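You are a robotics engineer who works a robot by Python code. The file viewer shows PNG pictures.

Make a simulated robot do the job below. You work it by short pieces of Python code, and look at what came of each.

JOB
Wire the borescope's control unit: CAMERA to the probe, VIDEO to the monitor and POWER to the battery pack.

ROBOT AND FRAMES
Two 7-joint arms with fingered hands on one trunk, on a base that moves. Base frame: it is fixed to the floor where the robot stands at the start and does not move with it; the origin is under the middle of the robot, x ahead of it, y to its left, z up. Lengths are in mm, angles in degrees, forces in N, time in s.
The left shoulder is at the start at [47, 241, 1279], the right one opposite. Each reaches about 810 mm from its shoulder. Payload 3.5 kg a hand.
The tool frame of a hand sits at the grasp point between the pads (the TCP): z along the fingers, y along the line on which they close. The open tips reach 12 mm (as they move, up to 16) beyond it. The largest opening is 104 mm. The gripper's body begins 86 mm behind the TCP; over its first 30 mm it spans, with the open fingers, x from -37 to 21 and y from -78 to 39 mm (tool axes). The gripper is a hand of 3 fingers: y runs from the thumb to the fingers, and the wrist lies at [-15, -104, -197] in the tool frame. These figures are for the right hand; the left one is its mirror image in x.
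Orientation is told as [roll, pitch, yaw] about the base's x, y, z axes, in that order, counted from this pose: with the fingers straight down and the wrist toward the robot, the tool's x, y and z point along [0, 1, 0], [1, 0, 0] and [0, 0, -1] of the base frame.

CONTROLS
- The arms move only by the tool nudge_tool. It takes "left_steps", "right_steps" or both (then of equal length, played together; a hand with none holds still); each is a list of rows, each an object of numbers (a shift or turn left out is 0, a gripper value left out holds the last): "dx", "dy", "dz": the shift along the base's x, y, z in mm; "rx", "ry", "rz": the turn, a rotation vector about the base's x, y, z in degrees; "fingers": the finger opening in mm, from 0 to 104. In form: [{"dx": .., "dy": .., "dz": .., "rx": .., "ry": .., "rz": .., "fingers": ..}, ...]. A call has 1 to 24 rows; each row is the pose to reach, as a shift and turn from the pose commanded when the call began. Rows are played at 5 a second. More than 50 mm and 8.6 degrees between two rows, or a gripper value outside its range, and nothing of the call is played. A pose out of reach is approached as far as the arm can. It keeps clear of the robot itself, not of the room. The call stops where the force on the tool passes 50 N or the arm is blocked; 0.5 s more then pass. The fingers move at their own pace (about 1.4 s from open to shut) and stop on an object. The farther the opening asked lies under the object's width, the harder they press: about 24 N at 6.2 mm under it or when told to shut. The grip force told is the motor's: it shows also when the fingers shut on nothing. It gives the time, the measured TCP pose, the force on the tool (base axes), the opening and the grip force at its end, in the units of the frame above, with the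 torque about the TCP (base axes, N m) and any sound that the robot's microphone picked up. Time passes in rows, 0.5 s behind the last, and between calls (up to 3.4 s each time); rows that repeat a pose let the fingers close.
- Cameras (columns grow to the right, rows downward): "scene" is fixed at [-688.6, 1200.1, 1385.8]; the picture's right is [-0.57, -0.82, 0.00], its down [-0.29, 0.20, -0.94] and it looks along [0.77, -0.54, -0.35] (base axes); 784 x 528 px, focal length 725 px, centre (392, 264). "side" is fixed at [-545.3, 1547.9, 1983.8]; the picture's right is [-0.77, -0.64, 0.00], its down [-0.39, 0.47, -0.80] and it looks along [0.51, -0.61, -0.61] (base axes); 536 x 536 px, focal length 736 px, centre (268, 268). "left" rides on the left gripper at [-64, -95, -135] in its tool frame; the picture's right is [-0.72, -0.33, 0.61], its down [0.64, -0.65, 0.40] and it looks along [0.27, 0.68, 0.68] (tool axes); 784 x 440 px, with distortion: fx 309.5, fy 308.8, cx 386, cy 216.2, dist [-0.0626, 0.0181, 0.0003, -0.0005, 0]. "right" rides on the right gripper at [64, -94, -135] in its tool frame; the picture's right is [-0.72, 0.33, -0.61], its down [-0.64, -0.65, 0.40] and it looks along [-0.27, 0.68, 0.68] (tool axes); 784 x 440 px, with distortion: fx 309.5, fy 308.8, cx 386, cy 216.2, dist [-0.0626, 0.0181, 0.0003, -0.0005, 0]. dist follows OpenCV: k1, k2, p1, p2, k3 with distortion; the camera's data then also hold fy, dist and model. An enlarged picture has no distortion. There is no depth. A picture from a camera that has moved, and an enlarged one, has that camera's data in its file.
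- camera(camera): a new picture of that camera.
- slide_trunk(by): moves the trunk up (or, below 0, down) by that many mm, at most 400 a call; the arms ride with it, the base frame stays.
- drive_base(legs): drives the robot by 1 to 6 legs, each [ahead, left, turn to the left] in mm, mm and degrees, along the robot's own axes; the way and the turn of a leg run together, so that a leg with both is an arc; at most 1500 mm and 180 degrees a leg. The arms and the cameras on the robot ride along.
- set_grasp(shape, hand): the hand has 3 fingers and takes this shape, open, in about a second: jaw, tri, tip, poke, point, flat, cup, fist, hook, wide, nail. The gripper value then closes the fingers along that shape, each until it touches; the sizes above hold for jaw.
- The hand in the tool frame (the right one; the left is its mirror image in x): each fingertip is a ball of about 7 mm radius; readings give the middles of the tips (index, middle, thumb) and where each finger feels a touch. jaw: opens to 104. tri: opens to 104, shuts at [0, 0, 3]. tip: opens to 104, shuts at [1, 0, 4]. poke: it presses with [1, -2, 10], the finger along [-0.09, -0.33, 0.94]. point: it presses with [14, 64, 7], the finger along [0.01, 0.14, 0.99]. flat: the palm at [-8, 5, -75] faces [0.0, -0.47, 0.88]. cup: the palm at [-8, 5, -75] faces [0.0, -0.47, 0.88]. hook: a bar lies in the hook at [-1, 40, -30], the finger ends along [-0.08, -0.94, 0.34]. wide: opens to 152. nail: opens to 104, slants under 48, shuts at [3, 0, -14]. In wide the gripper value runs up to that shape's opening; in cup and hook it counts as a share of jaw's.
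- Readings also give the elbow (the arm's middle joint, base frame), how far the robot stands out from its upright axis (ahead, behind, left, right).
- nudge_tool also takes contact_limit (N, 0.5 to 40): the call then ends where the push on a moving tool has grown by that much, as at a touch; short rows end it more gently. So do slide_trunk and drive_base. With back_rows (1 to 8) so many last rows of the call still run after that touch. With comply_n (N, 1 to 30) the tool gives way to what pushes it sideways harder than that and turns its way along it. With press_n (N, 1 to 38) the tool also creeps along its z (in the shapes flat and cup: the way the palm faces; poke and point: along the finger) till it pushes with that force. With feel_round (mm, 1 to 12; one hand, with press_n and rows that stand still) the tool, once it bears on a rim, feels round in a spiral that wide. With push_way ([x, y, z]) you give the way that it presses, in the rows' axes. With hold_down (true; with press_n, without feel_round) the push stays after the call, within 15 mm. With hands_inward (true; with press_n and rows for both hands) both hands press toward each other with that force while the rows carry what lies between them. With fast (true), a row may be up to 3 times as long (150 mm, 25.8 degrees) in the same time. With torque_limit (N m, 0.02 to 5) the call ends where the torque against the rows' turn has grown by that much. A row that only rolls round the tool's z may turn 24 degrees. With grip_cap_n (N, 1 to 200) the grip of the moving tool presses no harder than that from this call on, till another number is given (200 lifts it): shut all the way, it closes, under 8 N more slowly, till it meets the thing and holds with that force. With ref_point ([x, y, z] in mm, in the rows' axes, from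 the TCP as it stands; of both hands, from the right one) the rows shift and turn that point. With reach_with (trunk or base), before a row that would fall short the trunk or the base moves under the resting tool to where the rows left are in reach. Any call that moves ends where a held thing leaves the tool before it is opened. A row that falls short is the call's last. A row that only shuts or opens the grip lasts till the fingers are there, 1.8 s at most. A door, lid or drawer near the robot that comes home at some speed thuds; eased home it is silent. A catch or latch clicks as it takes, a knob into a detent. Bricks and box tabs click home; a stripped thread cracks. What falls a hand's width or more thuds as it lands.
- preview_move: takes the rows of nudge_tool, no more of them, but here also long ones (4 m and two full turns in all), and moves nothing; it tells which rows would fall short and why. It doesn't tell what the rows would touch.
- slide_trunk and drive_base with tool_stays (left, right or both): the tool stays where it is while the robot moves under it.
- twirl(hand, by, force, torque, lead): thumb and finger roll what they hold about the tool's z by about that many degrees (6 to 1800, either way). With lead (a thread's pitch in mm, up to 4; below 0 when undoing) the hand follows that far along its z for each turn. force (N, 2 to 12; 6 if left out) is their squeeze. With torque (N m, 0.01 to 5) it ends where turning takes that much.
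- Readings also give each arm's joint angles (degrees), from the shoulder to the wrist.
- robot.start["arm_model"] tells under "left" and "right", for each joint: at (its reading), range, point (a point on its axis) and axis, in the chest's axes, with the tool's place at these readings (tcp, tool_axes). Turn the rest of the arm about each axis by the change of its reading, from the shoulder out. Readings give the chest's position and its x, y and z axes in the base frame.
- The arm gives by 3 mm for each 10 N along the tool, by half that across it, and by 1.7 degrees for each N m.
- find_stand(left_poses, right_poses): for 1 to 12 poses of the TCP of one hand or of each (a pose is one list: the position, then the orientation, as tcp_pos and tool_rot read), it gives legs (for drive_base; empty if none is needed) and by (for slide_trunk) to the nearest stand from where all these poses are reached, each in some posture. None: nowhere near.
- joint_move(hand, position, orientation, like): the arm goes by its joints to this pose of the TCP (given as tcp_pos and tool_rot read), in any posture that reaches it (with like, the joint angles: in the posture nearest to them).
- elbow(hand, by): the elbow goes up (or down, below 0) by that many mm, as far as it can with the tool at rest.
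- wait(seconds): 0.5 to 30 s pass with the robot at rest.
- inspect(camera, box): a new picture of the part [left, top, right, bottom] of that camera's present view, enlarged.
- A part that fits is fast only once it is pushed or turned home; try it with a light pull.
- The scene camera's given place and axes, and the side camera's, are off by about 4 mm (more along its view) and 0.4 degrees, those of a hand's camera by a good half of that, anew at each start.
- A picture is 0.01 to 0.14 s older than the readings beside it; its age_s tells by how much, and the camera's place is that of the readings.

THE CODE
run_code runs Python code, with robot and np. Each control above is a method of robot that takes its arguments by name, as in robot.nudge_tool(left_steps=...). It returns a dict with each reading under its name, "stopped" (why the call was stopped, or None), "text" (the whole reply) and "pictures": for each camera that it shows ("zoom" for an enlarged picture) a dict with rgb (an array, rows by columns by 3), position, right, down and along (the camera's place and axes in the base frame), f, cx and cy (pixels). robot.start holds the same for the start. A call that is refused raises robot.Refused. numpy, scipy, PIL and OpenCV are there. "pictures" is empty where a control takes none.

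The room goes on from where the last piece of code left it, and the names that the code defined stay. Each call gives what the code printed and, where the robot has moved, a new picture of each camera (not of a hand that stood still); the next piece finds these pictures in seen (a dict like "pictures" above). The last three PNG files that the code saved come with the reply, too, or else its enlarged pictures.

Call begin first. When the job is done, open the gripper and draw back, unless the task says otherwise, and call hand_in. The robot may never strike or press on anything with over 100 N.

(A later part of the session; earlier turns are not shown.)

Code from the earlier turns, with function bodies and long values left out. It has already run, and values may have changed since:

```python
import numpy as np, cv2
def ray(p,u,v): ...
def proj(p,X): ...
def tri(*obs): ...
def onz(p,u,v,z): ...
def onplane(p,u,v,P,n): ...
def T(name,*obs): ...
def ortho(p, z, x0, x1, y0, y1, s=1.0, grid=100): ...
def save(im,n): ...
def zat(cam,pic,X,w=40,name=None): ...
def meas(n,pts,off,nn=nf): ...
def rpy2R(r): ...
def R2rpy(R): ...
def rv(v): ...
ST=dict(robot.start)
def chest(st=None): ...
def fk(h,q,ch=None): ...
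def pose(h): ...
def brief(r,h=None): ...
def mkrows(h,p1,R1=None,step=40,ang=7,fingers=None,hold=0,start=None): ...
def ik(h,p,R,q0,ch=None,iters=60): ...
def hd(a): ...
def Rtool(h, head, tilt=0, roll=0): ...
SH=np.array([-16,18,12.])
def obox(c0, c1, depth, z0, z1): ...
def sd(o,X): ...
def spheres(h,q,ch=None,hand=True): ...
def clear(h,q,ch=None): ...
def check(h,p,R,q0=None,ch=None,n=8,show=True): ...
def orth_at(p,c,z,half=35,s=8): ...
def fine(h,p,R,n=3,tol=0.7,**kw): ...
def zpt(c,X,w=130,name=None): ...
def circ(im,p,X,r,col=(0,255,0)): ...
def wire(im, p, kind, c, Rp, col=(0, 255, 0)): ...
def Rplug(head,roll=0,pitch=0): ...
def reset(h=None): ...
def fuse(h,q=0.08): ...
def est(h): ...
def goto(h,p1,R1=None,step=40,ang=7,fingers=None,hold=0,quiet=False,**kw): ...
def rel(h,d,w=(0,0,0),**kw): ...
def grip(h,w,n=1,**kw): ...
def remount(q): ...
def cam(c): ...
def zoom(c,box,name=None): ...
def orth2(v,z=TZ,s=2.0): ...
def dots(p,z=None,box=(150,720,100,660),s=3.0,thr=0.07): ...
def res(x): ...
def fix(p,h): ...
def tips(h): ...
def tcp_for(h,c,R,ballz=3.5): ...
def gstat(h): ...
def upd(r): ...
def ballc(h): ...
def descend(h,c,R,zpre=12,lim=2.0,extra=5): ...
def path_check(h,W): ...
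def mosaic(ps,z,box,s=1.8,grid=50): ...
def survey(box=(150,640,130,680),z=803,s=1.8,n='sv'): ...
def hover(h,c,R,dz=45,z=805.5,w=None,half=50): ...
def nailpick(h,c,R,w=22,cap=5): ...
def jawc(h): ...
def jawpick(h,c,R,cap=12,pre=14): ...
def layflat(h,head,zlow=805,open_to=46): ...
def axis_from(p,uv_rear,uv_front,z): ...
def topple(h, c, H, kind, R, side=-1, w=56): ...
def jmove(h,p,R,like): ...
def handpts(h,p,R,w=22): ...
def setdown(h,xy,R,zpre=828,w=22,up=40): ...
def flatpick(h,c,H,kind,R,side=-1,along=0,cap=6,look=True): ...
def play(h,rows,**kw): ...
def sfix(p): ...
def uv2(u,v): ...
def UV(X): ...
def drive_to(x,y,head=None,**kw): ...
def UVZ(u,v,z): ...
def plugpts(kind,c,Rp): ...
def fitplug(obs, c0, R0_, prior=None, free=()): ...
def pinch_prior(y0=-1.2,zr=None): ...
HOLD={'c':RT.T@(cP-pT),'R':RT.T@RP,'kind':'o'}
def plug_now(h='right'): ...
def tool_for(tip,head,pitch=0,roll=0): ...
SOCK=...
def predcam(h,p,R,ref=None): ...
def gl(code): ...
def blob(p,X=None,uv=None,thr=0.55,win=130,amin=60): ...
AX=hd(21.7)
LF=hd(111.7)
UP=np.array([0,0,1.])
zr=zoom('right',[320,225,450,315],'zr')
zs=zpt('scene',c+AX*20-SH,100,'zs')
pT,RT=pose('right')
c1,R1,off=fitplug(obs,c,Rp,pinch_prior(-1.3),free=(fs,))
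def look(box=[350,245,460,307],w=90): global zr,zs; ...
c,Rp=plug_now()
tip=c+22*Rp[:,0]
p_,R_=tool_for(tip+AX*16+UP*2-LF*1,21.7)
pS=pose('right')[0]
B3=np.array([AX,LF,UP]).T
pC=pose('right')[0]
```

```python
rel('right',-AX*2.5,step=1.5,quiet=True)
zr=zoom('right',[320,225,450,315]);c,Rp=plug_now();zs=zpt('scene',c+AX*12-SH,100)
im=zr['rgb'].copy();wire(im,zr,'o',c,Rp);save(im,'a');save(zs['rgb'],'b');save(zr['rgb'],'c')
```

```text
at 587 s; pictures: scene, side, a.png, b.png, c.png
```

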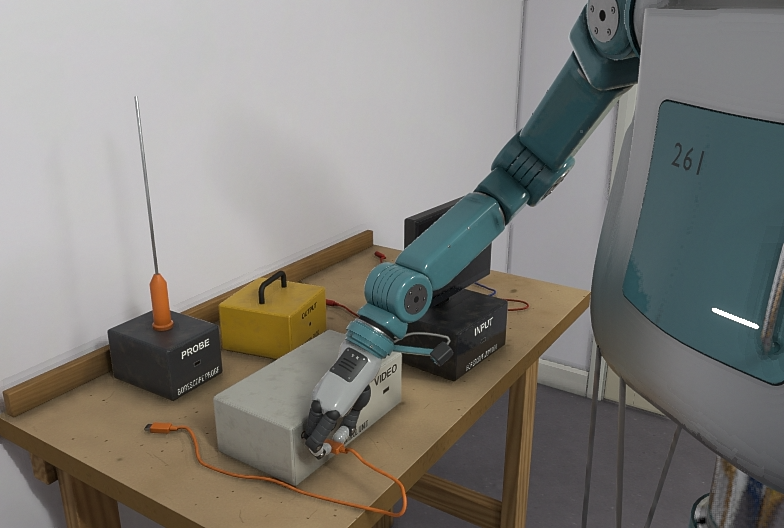

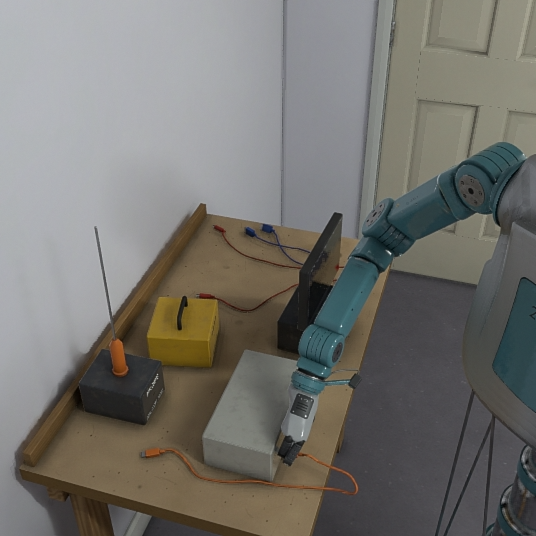

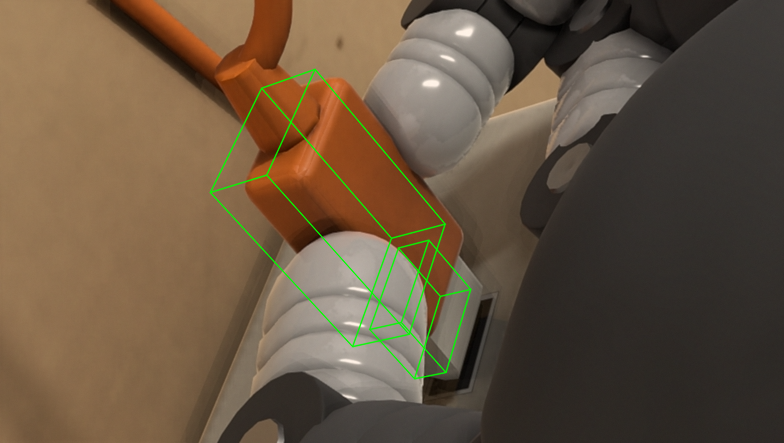

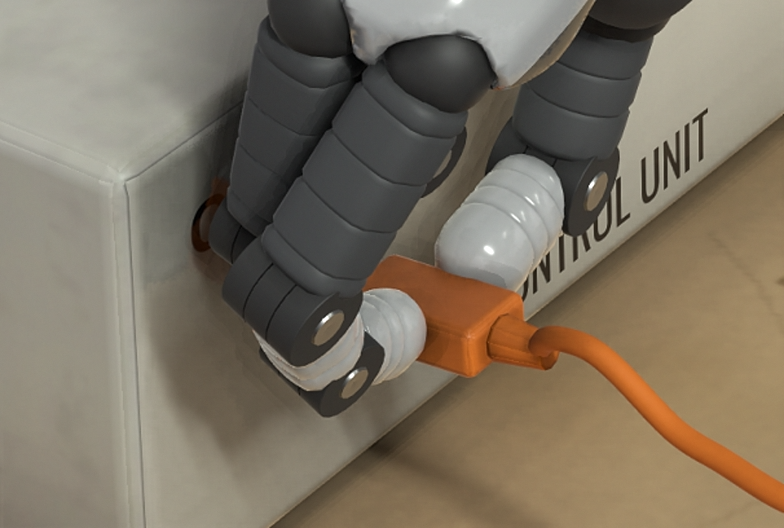

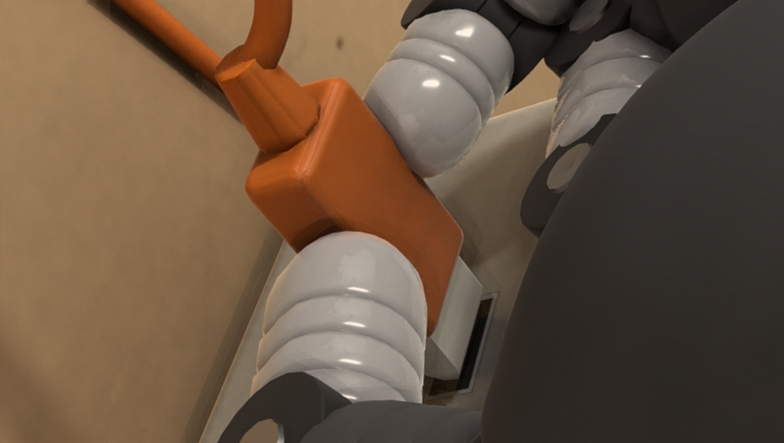

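```python
def turn_tip(w,d=(0,0,0),h='right',**kw):
    p,R=est(h);tip=p+R@(HOLD['c']+22*HOLD['R'][:,0]);Q=rv(w)
    return goto(h,tip+Q@(p-tip)+np.array(d,float),Q@R,**kw)
turn_tip(-LF*2,UP*0.6,quiet=True,step=1,ang=1)
z1=zoom('right',[350,245,460,307])
r=rel('right',AX*7,step=0.5,contact_limit=2);print((pose('right')[0]-pC)@B3);gstat('right');look()
save(np.vstack([z1['rgb'],zr['rgb']]),'a')
```

```text
t590 stopped=stopped in row 10 (right hand): the force on the tool changed by as much as was asked; the commanded pose now lies on the row's line, as far along as the tool got
 right pos [4.4, 824.0, 838.6] rot [-14.3, -5.5, 113.1] F [-2.0, 0.8, -0.1] M [0.0, 0.0, 0.0] w 10.9 gf 4.9 elbow [30.7, 450.8, 1156.9] q [-6.4, 46.5, -26.4, 93.4, 38.7, -21.5, -19.8]
 right_touch: [[1.0, 6.9, -11.5], None, [5.1, -9.4, -15.3]]
[1.7 2.4 1.6]
 grip w 10.9 gf 4.9 tips [[3.4, 12.0, -12.3], [-9.1, -3.4, -55.0], [4.0, -15.2, -15.0]] touch [[1.0, 6.9, -11.5], None, [5.1, -9.4, -15.3]] F [-2.0, 0.8, -0.1]
at 590 s; pictures: scene, right, side, b.png, a.png
```

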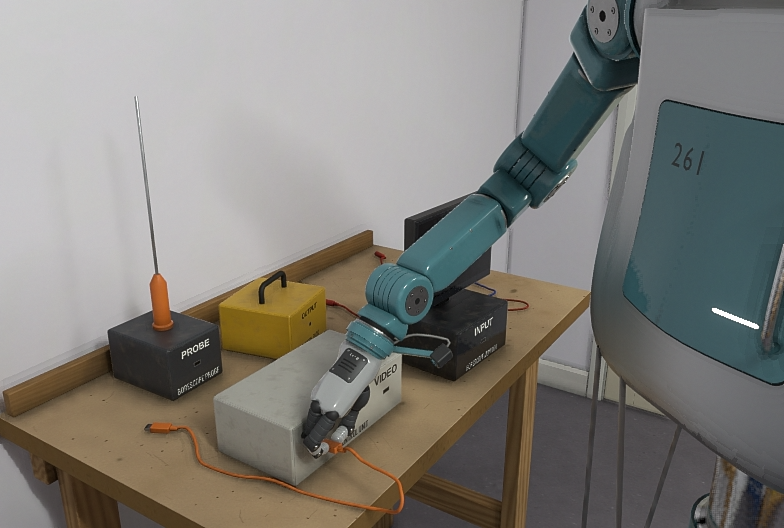

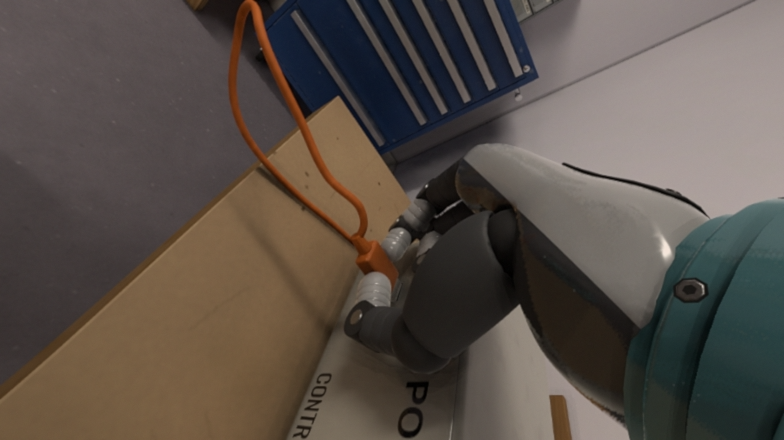

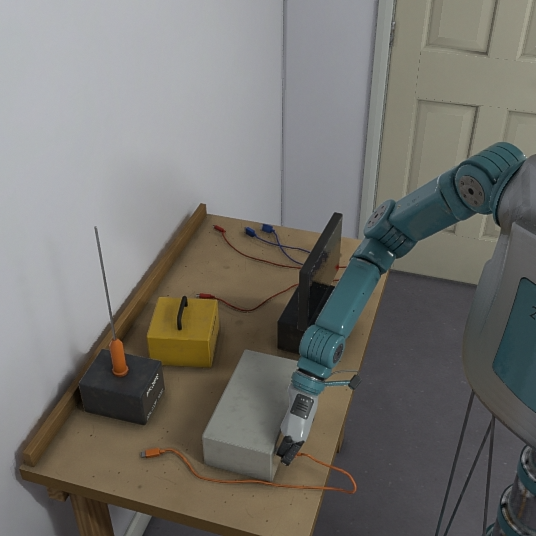

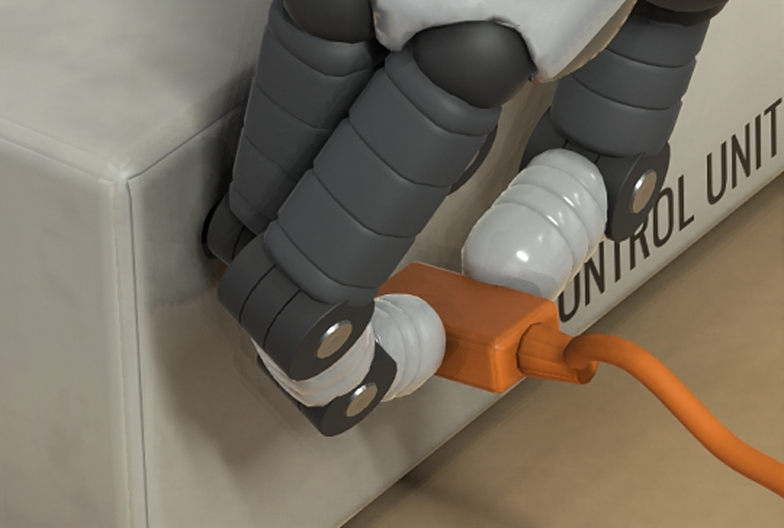

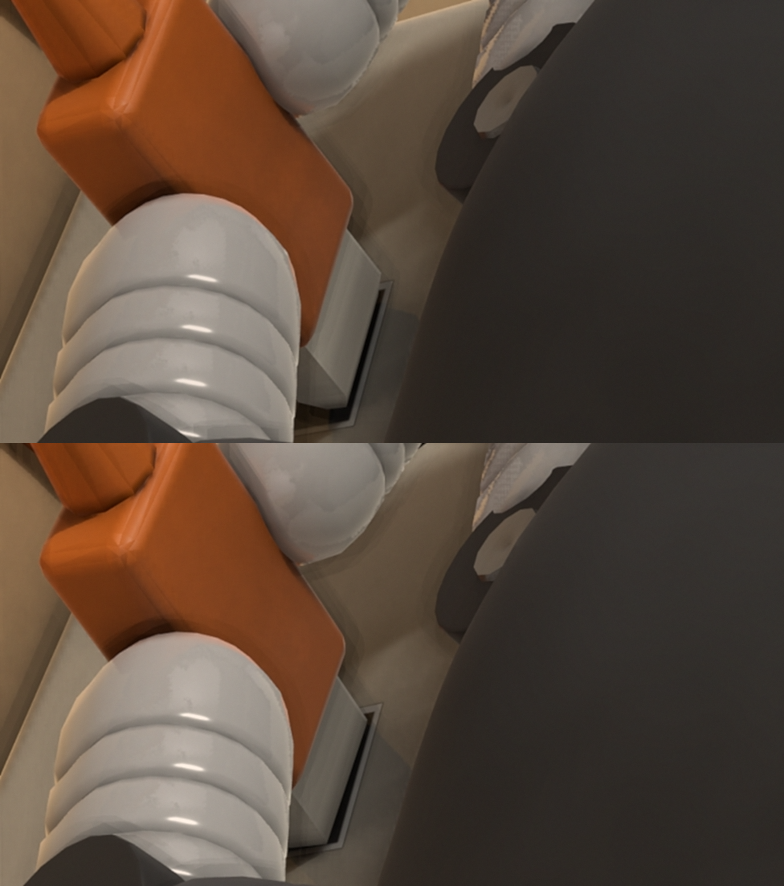

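```python
rel('right',-AX*1.5,step=1,quiet=True)
rel('right',LF*0.9,step=1,quiet=True)
z1=zoom('right',[365,265,425,315])
r=rel('right',AX*6,step=0.5,contact_limit=2);print((pose('right')[0]-pC)@B3);gstat('right')
z2=zoom('right',[365,265,425,315])
save(np.hstack([z1['rgb'],z2['rgb']]),'a')
```

```text
t593 stopped=stopped in row 8 (right hand): the force on the tool changed by as much as was asked; the commanded pose now lies on the row's line, as far along as the tool got
 right pos [5.5, 824.5, 837.5] rot [-14.3, -5.5, 113.0] F [-1.4, -1.9, 0.0] M [0.03, 0.0, -0.04] w 10.7 gf 4.9 elbow [32.7, 451.4, 1157.3] q [-6.3, 46.4, -26.5, 93.3, 38.7, -21.6, -19.8]
 right_touch: [[1.6, 7.8, -12.2], None, [2.2, -8.5, -13.1]]
[2.9 2.5 0.5]
 grip w 10.7 gf 4.9 tips [[2.1, 11.6, -14.4], [-9.5, -3.1, -55.6], [2.6, -14.6, -15.1]] touch [[1.6, 7.8, -12.2], None, [2.2, -8.5, -13.1]] F [-1.4, -1.9, 0.0]
at 593 s; pictures: scene, side, a.png
```

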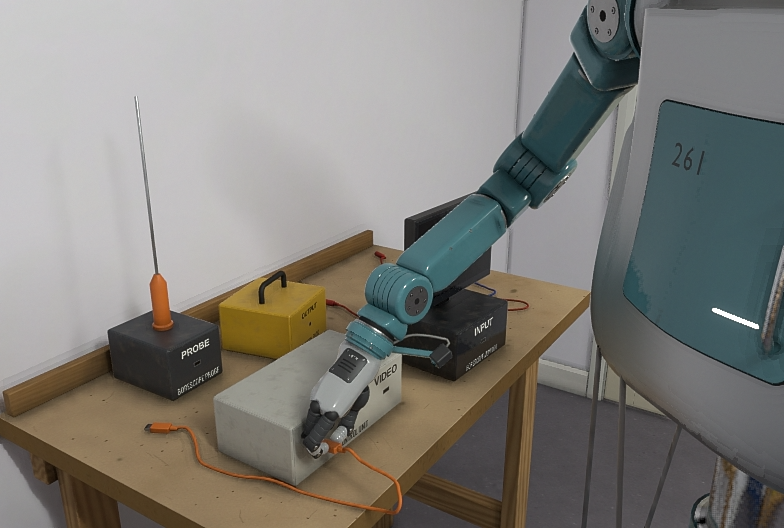

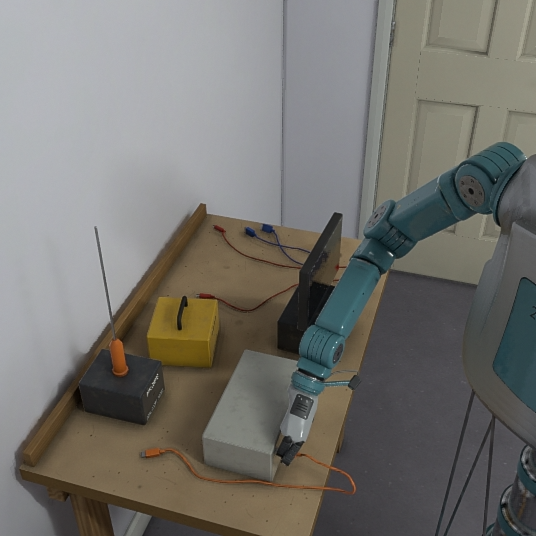

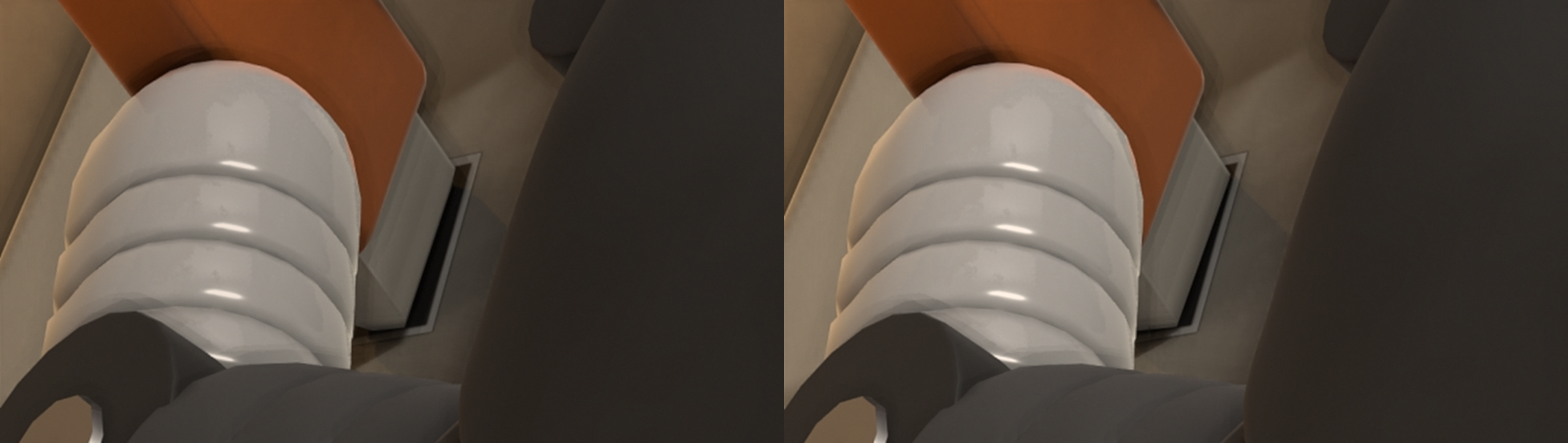

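```python
def Fm(h='right',s=0.6):
    r=upd(robot.wait(seconds=s));return (np.array(r[h+'_wrist_force'])@B3).round(1)
ims=[]
for i_ in range(3):
    r=rel('right',AX*1.0,step=0.5,quiet=True,hold=2)
    print((pose('right')[0]-pC)@B3,(np.array(r['right_wrist_force'])@B3).round(1),r['right_gripper_force'],r['right_width'])
    ims.append(zoom('right',[350,245,430,315])['rgb'])
    if np.array(r['right_wrist_force'])@AX<-4:break
save(np.vstack(ims),'a')
```

```text
[2.3 3.  1.2] [-3.  -0.1 -0.4] 8.0 10.8
[2.7 3.2 0.9] [-4.   0.8  0. ] 7.7 10.8
[2.8 3.4 0.7] [-4.8 -0.2  1.2] 8.1 10.8
at 596 s; pictures: scene, side, a.png
```

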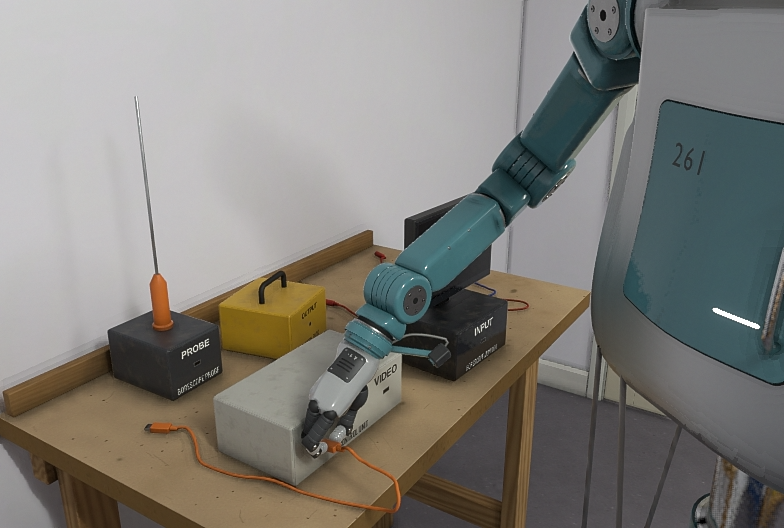

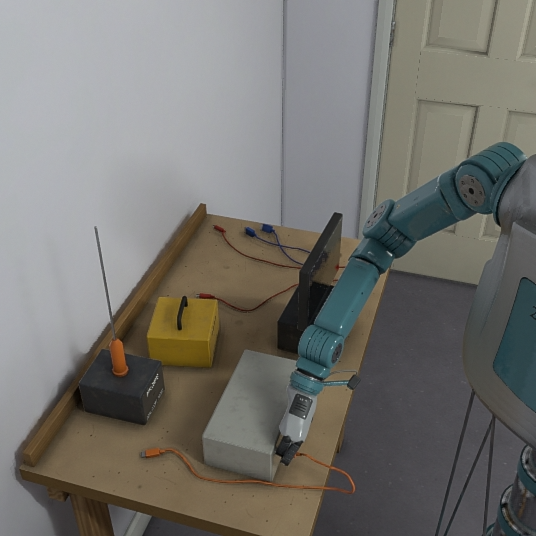

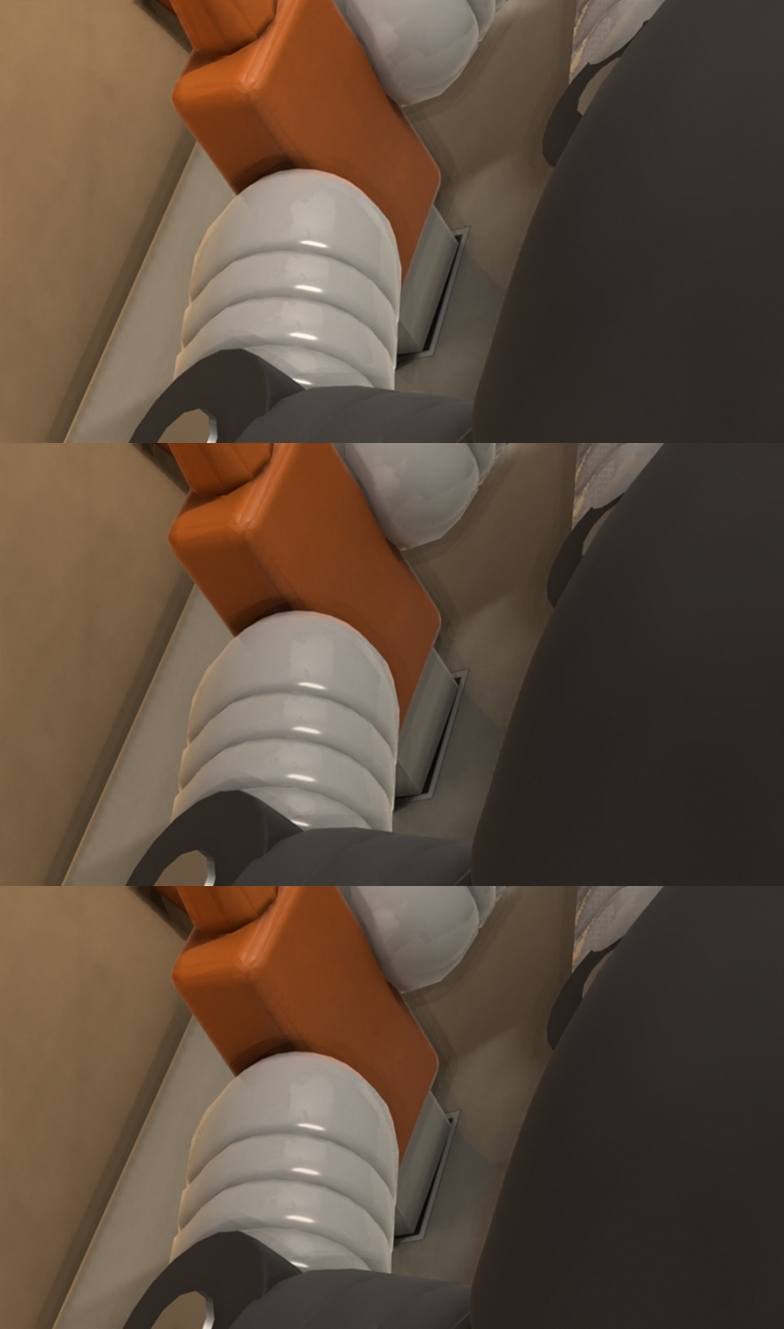

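```python
ims=[]
def rep(r,h='right'):print(((pose(h)[0]-pC)@B3).round(1),'F',(np.array(r[h+'_wrist_force'])@B3).round(1),'M',(np.array(r[h+'_moment'])@B3).round(2),'gf',r[h+'_gripper_force'],'w',r[h+'_width'],r['stopped'])
r=turn_tip(-AX*3,quiet=True,ang=1,hold=2);rep(r)
ims.append(zoom('right',[350,245,430,315])['rgb'])
for i_ in range(3):
    r=rel('right',AX*1.0,step=0.5,quiet=True,hold=2);rep(r)
    ims.append(zoom('right',[350,245,430,315])['rgb'])
    if np.array(r['right_wrist_force'])@AX<-6.5:break
while len(ims)<4:ims.append(ims[-1]*0)
save(np.vstack([np.hstack(ims[:2]),np.hstack(ims[2:])]),'a')
```

```text
[2.9 2.8 0.7] F [-3.9  0.8  0.5] M [ 0. -0. -0.] gf 8.7 w 10.8 None
[3.2 3.1 0.2] F [-5.2 -0.4  0.9] M [-0.  -0.1  0. ] gf 7.5 w 10.8 None
[3.8 2.9 0.3] F [-5.  -0.2  1.4] M [ 0. -0.  0.] gf 8.4 w 10.7 None
[5.9 2.4 2.9] F [-6.9  0.4  1.3] M [-0.  -0.1  0. ] gf 8.1 w 10.7 None
at 600 s; pictures: scene, right, side, a.png
```

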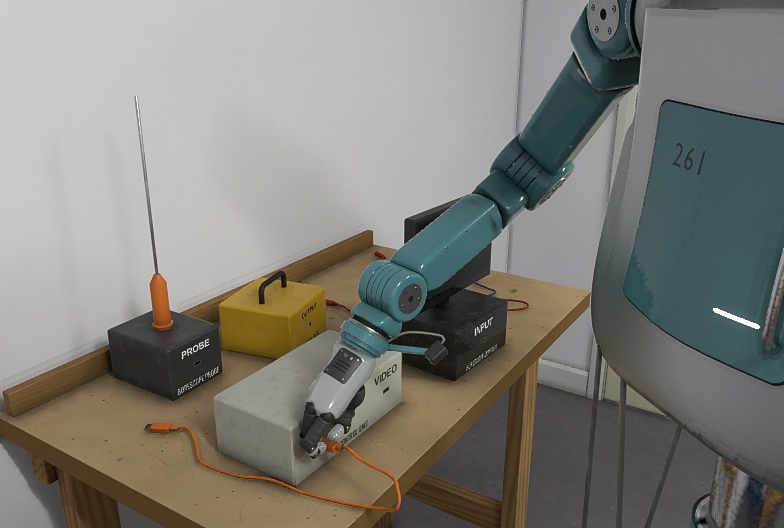

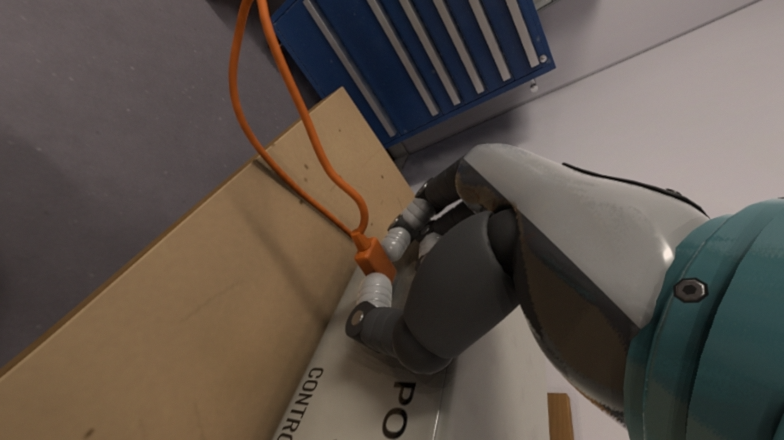

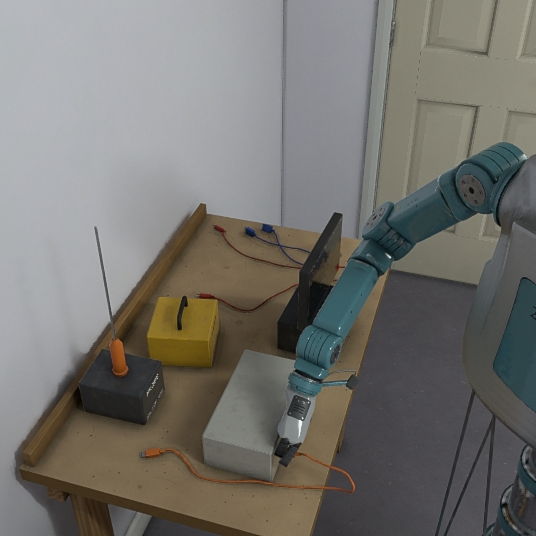

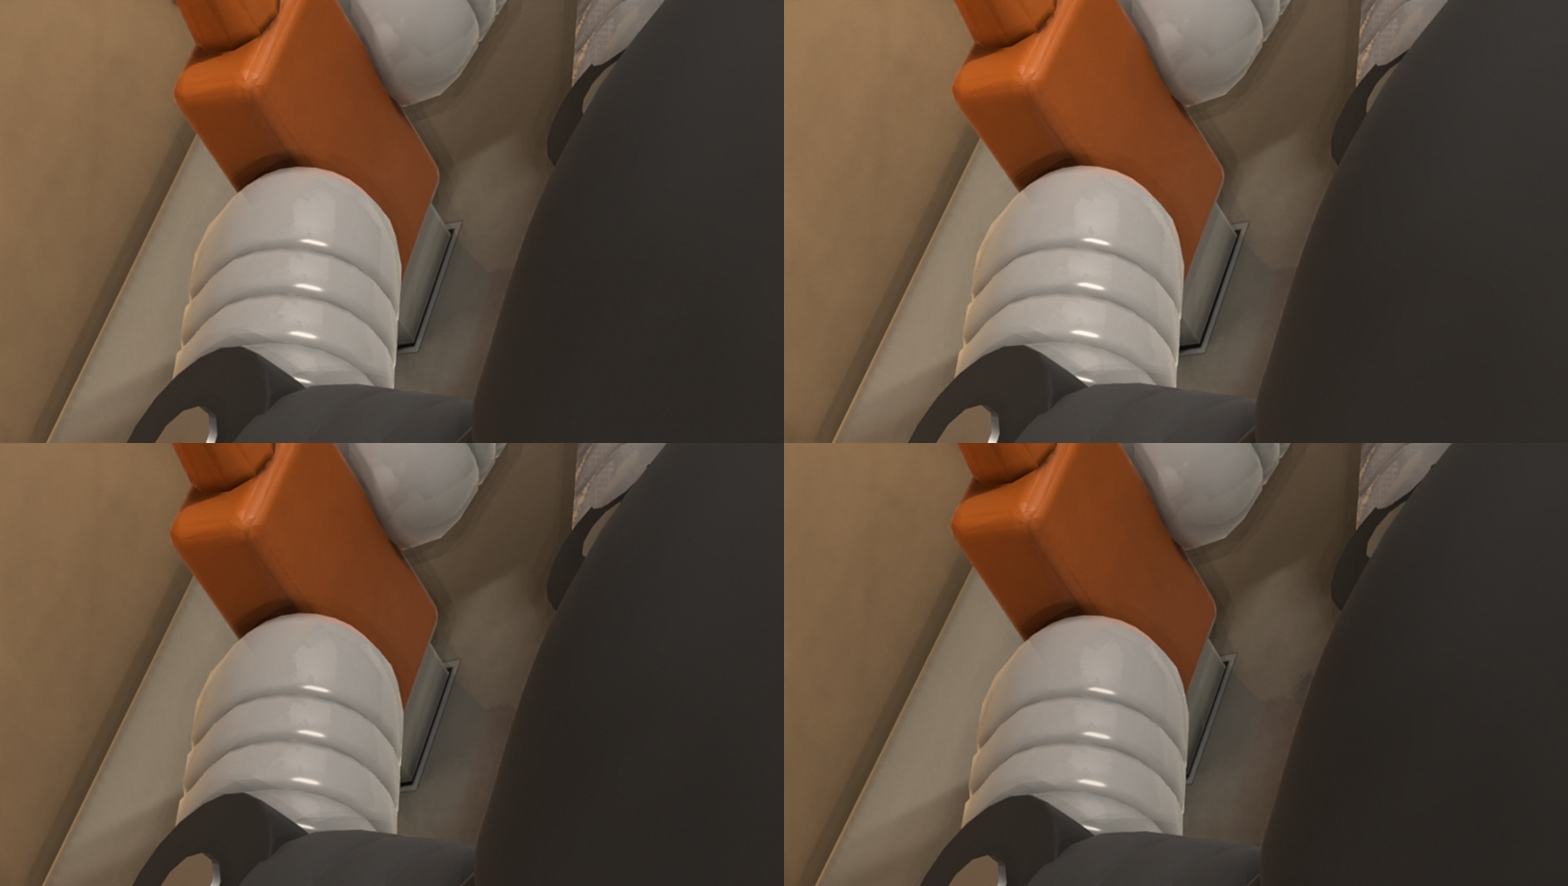

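```python
CUREF=zoom('scene',[205,380,305,447])
ims=[]
for i_ in range(4):
    r=rel('right',AX*1.0,step=0.5,quiet=True,hold=2,grip_cap_n=12);rep(r);print('   ',ST.get('right_touch'))
    ims.append(zoom('right',[350,245,430,315])['rgb'])
    if np.array(r['right_wrist_force'])@AX<-11:break
while len(ims)<4:ims.append(ims[-1]*0)
save(np.vstack([np.hstack(ims[:2]),np.hstack(ims[2:])]),'a')
def shift(p1,p2):
    g=[cv2.cvtColor(p['rgb'],cv2.COLOR_RGB2GRAY).astype(np.float32) for p in(p1,p2)]
    return np.round(cv2.phaseCorrelate(*[cv2.GaussianBlur(x,(0,0),2) for x in g],cv2.createHanningWindow(g[0].shape[::-1],cv2.CV_32F))[0],1)
print(shift(CUREF,zoom('scene',[205,380,305,447])))
c,Rp=plug_now();save(zpt('scene',c+AX*12-SH,90)['rgb'],'b');save(zpt('side',c+AX*12-SH,70)['rgb'],'c')
```

```text
[5.9 2.6 2.9] F [-7.9 -0.6  1.3] M [-0.  -0.1 -0. ] gf 11.7 w 10.7 None
    [[-0.2, 7.2, -9.4], [-19.0, 24.6, -29.8], [1.2, -8.9, -9.5]]
[7.1 2.8 2.3] F [-9.6 -0.5  0.2] M [-0.  -0.1  0.1] gf 12.2 w 10.8 None
    [[0.2, 7.0, -9.9], [-17.7, 24.0, -29.1], [0.1, -8.9, -9.4]]
[7.1 2.8 2.3] F [-8.5  0.4  1.5] M [-0.  -0.2  0.1] gf 11.7 w 10.8 None
    [[-0.2, 6.4, -9.9], [-18.2, 24.1, -29.0], [1.9, -8.5, -9.9]]
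[7.4 3.  2.3] F [-10.8  -0.3   1.7] M [-0.  -0.2  0.1] gf 12.3 w 10.7 None
    [[0.3, 7.6, -9.7], [-17.7, 24.4, -28.9], [0.8, -8.4, -9.7]]
[-0.2 -0.1]
at 604 s; pictures: scene, side, a.png, b.png, c.png
```

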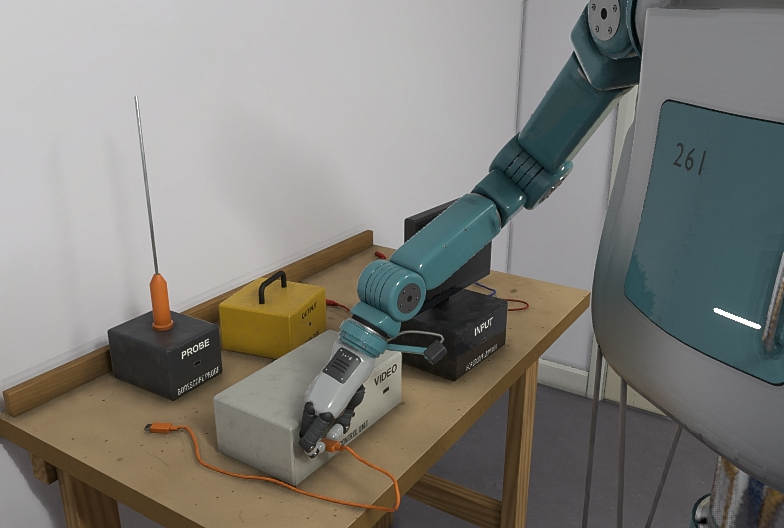

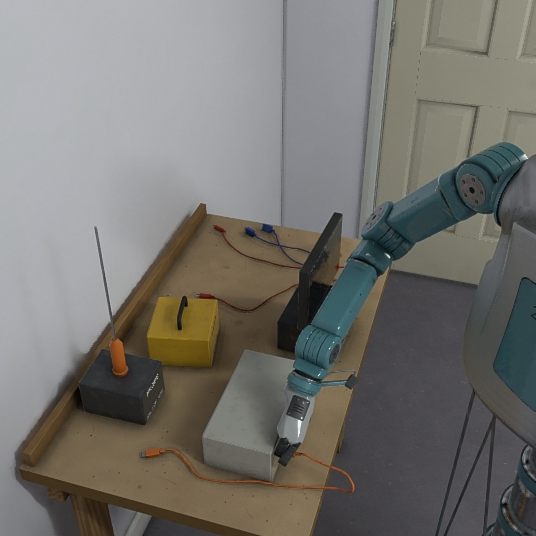

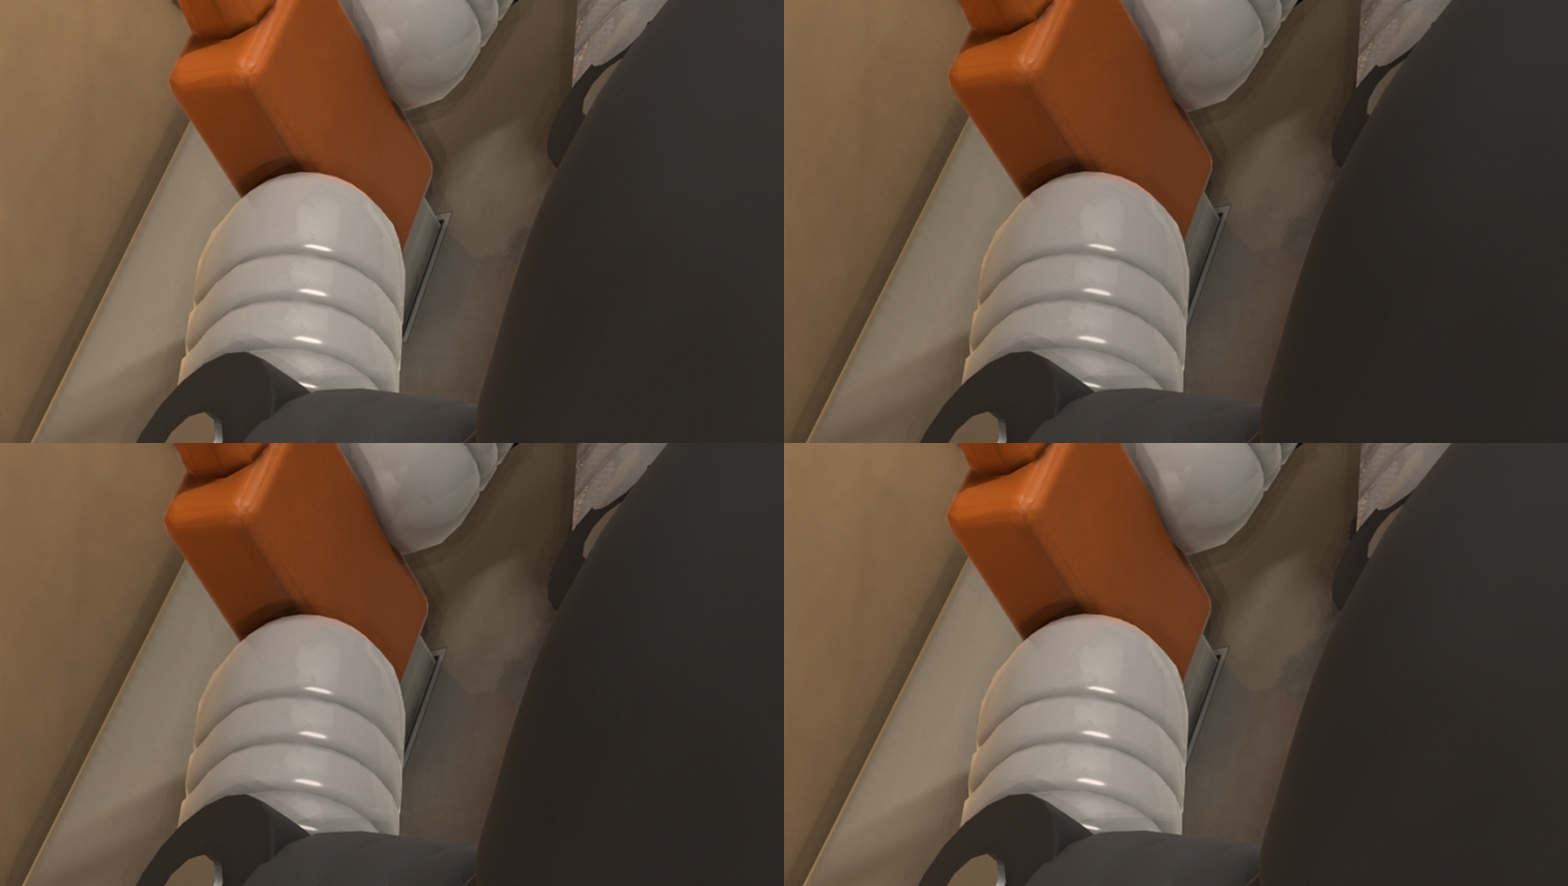

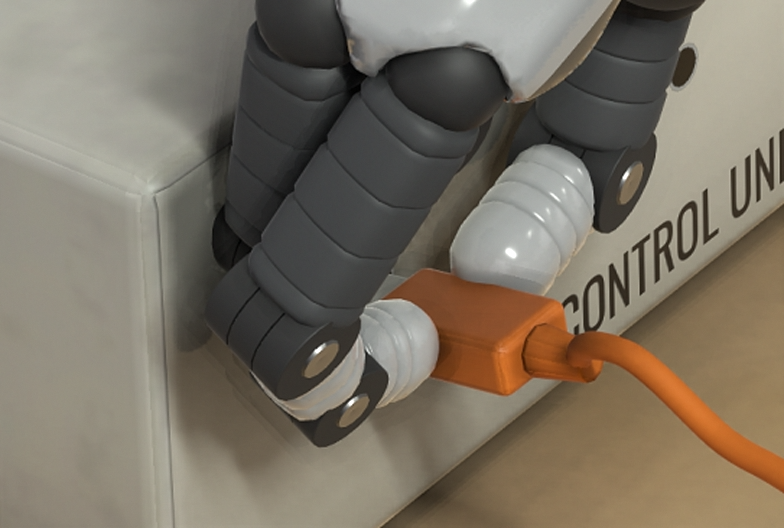

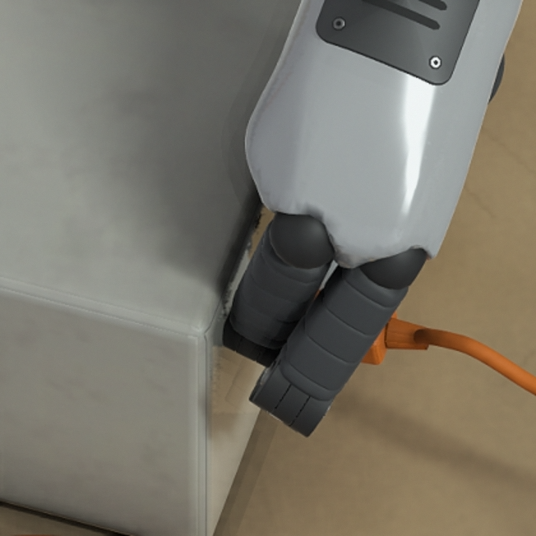

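```python
def turn_pt(ct,w,d=(0,0,0),h='right',**kw):
    p,R=est(h);P_=p+R@np.array(ct,float);Q=rv(w)
    return goto(h,P_+Q@(p-P_)+np.array(d,float),Q@R,**kw)
ims=[]
for i_ in range(4):
    r=turn_pt((1,-1,-10),-LF*4,-AX*(1.0 if i_==0 else 0),quiet=True,ang=1,hold=2);rep(r);print('   ',ST.get('right_touch'))
    ims.append(zoom('right',[350,245,430,315])['rgb'])
    if np.array(r['right_wrist_force'])@AX<-13:break
while len(ims)<4:ims.append(ims[-1]*0)
save(np.vstack([np.hstack(ims[:2]),np.hstack(ims[2:])]),'a')
save(zpt('scene',SOCK['CAM']-AX*8-SH,90)['rgb'],'b')
```

```text
[8.9 2.7 1.9] F [-7.8 -1.3 -0.7] M [-0.  -0.1  0. ] gf 11.7 w 10.7 None
    [[-0.4, 6.6, -9.5], [-18.3, 24.5, -27.8], [1.8, -8.5, -10.5]]
[10.2  2.6  2.2] F [-7.  -1.7 -1.2] M [ 0. -0.  0.] gf 12.0 w 10.4 None
    [[0.0, 7.1, -9.7], None, [0.4, -9.1, -9.9]]
[10.9  2.2  1.8] F [-4.5 -1.   0.6] M [ 0.  -0.  -0.1] gf 11.8 w 10.1 None
    [[1.1, 6.7, -9.8], None, [0.9, -8.8, -11.2]]
[11.4  2.   2. ] F [-4.4  0.9 -0.6] M [ 0. -0. -0.] gf 12.6 w 10.1 None
    [[0.1, 6.5, -9.3], None, [1.1, -9.4, -10.3]]
at 609 s; pictures: scene, right, side, a.png, b.png
```

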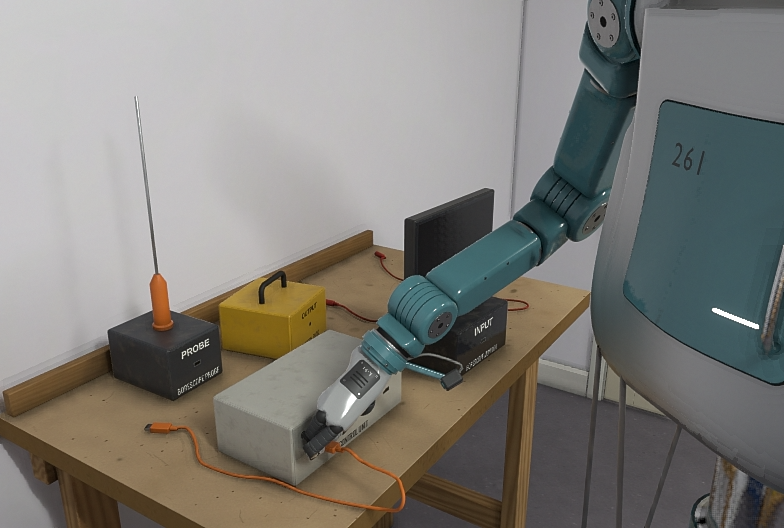

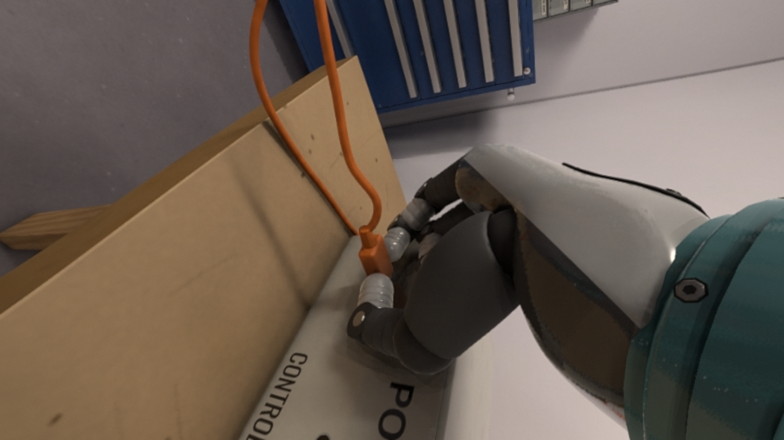

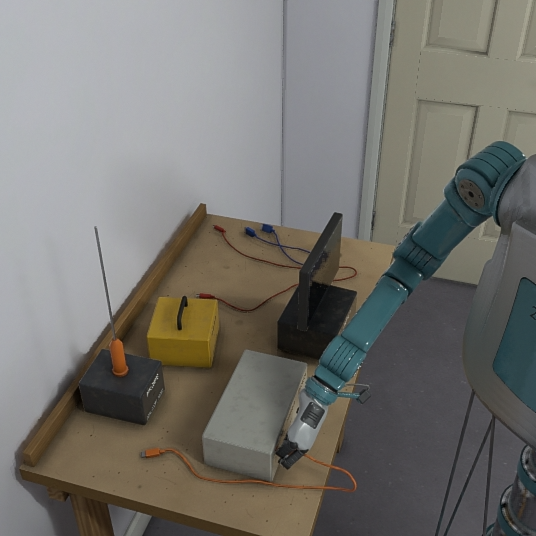

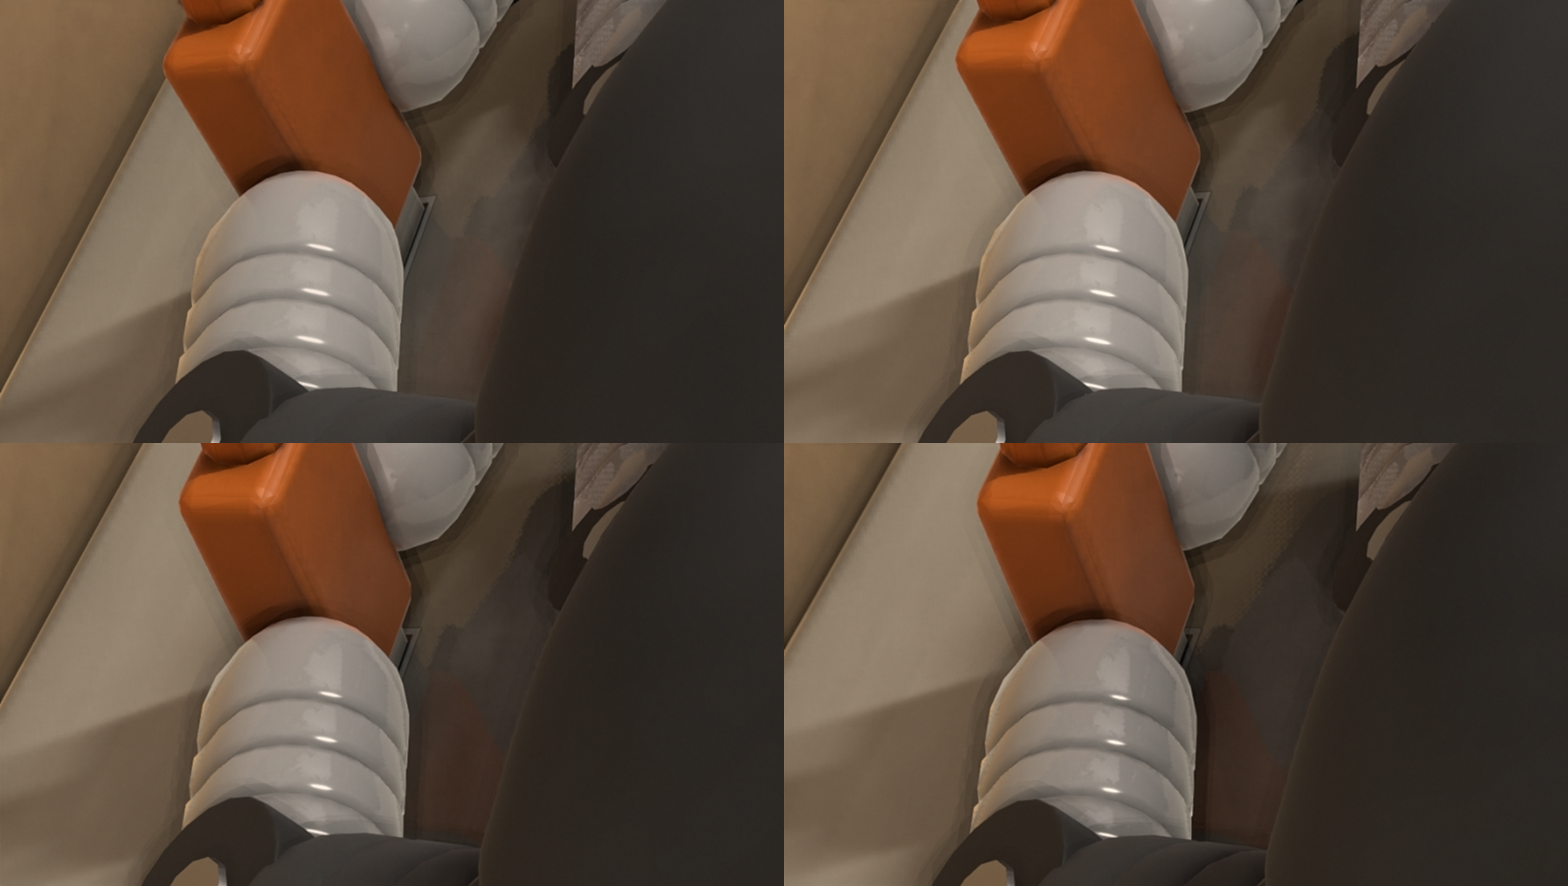

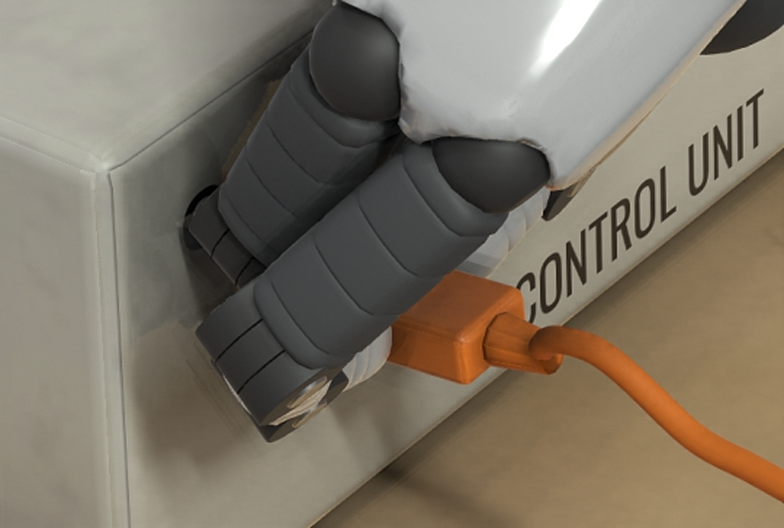

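```python
ims=[]
for i_ in range(8):
    r=rel('right',AX*1.0,step=0.5,quiet=True,hold=2);rep(r);print('   ',ST.get('right_touch'))
    if i_%2:ims.append(zoom('right',[350,245,430,315])['rgb'])
    if np.array(r['right_wrist_force'])@AX<-12:break
while len(ims)<4:ims.append(zoom('right',[350,245,430,315])['rgb'])
save(np.vstack([np.hstack(ims[:2]),np.hstack(ims[2:])]),'a')
save(zpt('scene',SOCK['CAM']-AX*8-SH,90)['rgb'],'b');print(shift(CUREF,zoom('scene',[205,380,305,447])))
```

```text
[11.6  2.5  2.4] F [-7.  -0.5 -1.2] M [ 0.1 -0.  -0. ] gf 11.5 w 10.1 None
    [[-0.3, 7.0, -9.2], None, [0.2, -9.2, -11.3]]
[11.9  2.6  2.2] F [-8.2  0.  -0.5] M [-0.  -0.1 -0. ] gf 12.3 w 10.2 None
    [[-0.6, 6.9, -10.1], None, [-0.3, -9.2, -9.2]]
[11.9  2.6  2.2] F [-7.6 -0.9  0.6] M [ 0.  -0.1 -0. ] gf 12.0 w 10.2 None
    [[-0.1, 6.7, -9.5], None, [1.0, -8.8, -9.5]]
[14.4  2.3  2.9] F [-9.8 -0.4  0.1] M [-0.  -0.1 -0.1] gf 12.2 w 10.8 None
    [[0.9, 7.2, -9.8], None, [0.9, -9.3, -9.6]]
[14.3  2.4  2.4] F [-10.3  -1.2   0.5] M [ 0.  -0.1 -0. ] gf 12.3 w 10.9 None
    [[1.1, 7.0, -9.6], None, [0.4, -9.4, -10.3]]
[14.3  2.4  2.4] F [-9.8  0.5  0.2] M [-0.  -0.1 -0. ] gf 11.7 w 10.9 None
    [[0.5, 6.6, -9.4], None, [0.9, -9.3, -10.5]]
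[14.7  2.4  2.4] F [-11.   -1.6   0.5] M [-0.  -0.1  0. ] gf 12.5 w 10.9 None
    [[0.1, 6.8, -9.1], [-18.2, 24.6, -27.0], [0.6, -8.4, -10.3]]
[14.6  1.6  3. ] F [-11.8   0.5  -0.4] M [ 0.  -0.1  0.1] gf 11.6 w 10.9 None
    [[1.2, 7.2, -10.1], [-17.3, 24.2, -27.2], [2.4, -10.0, -11.1]]
[-0.7 -0.4]
at 616 s; pictures: scene, right, side, a.png, b.png
```

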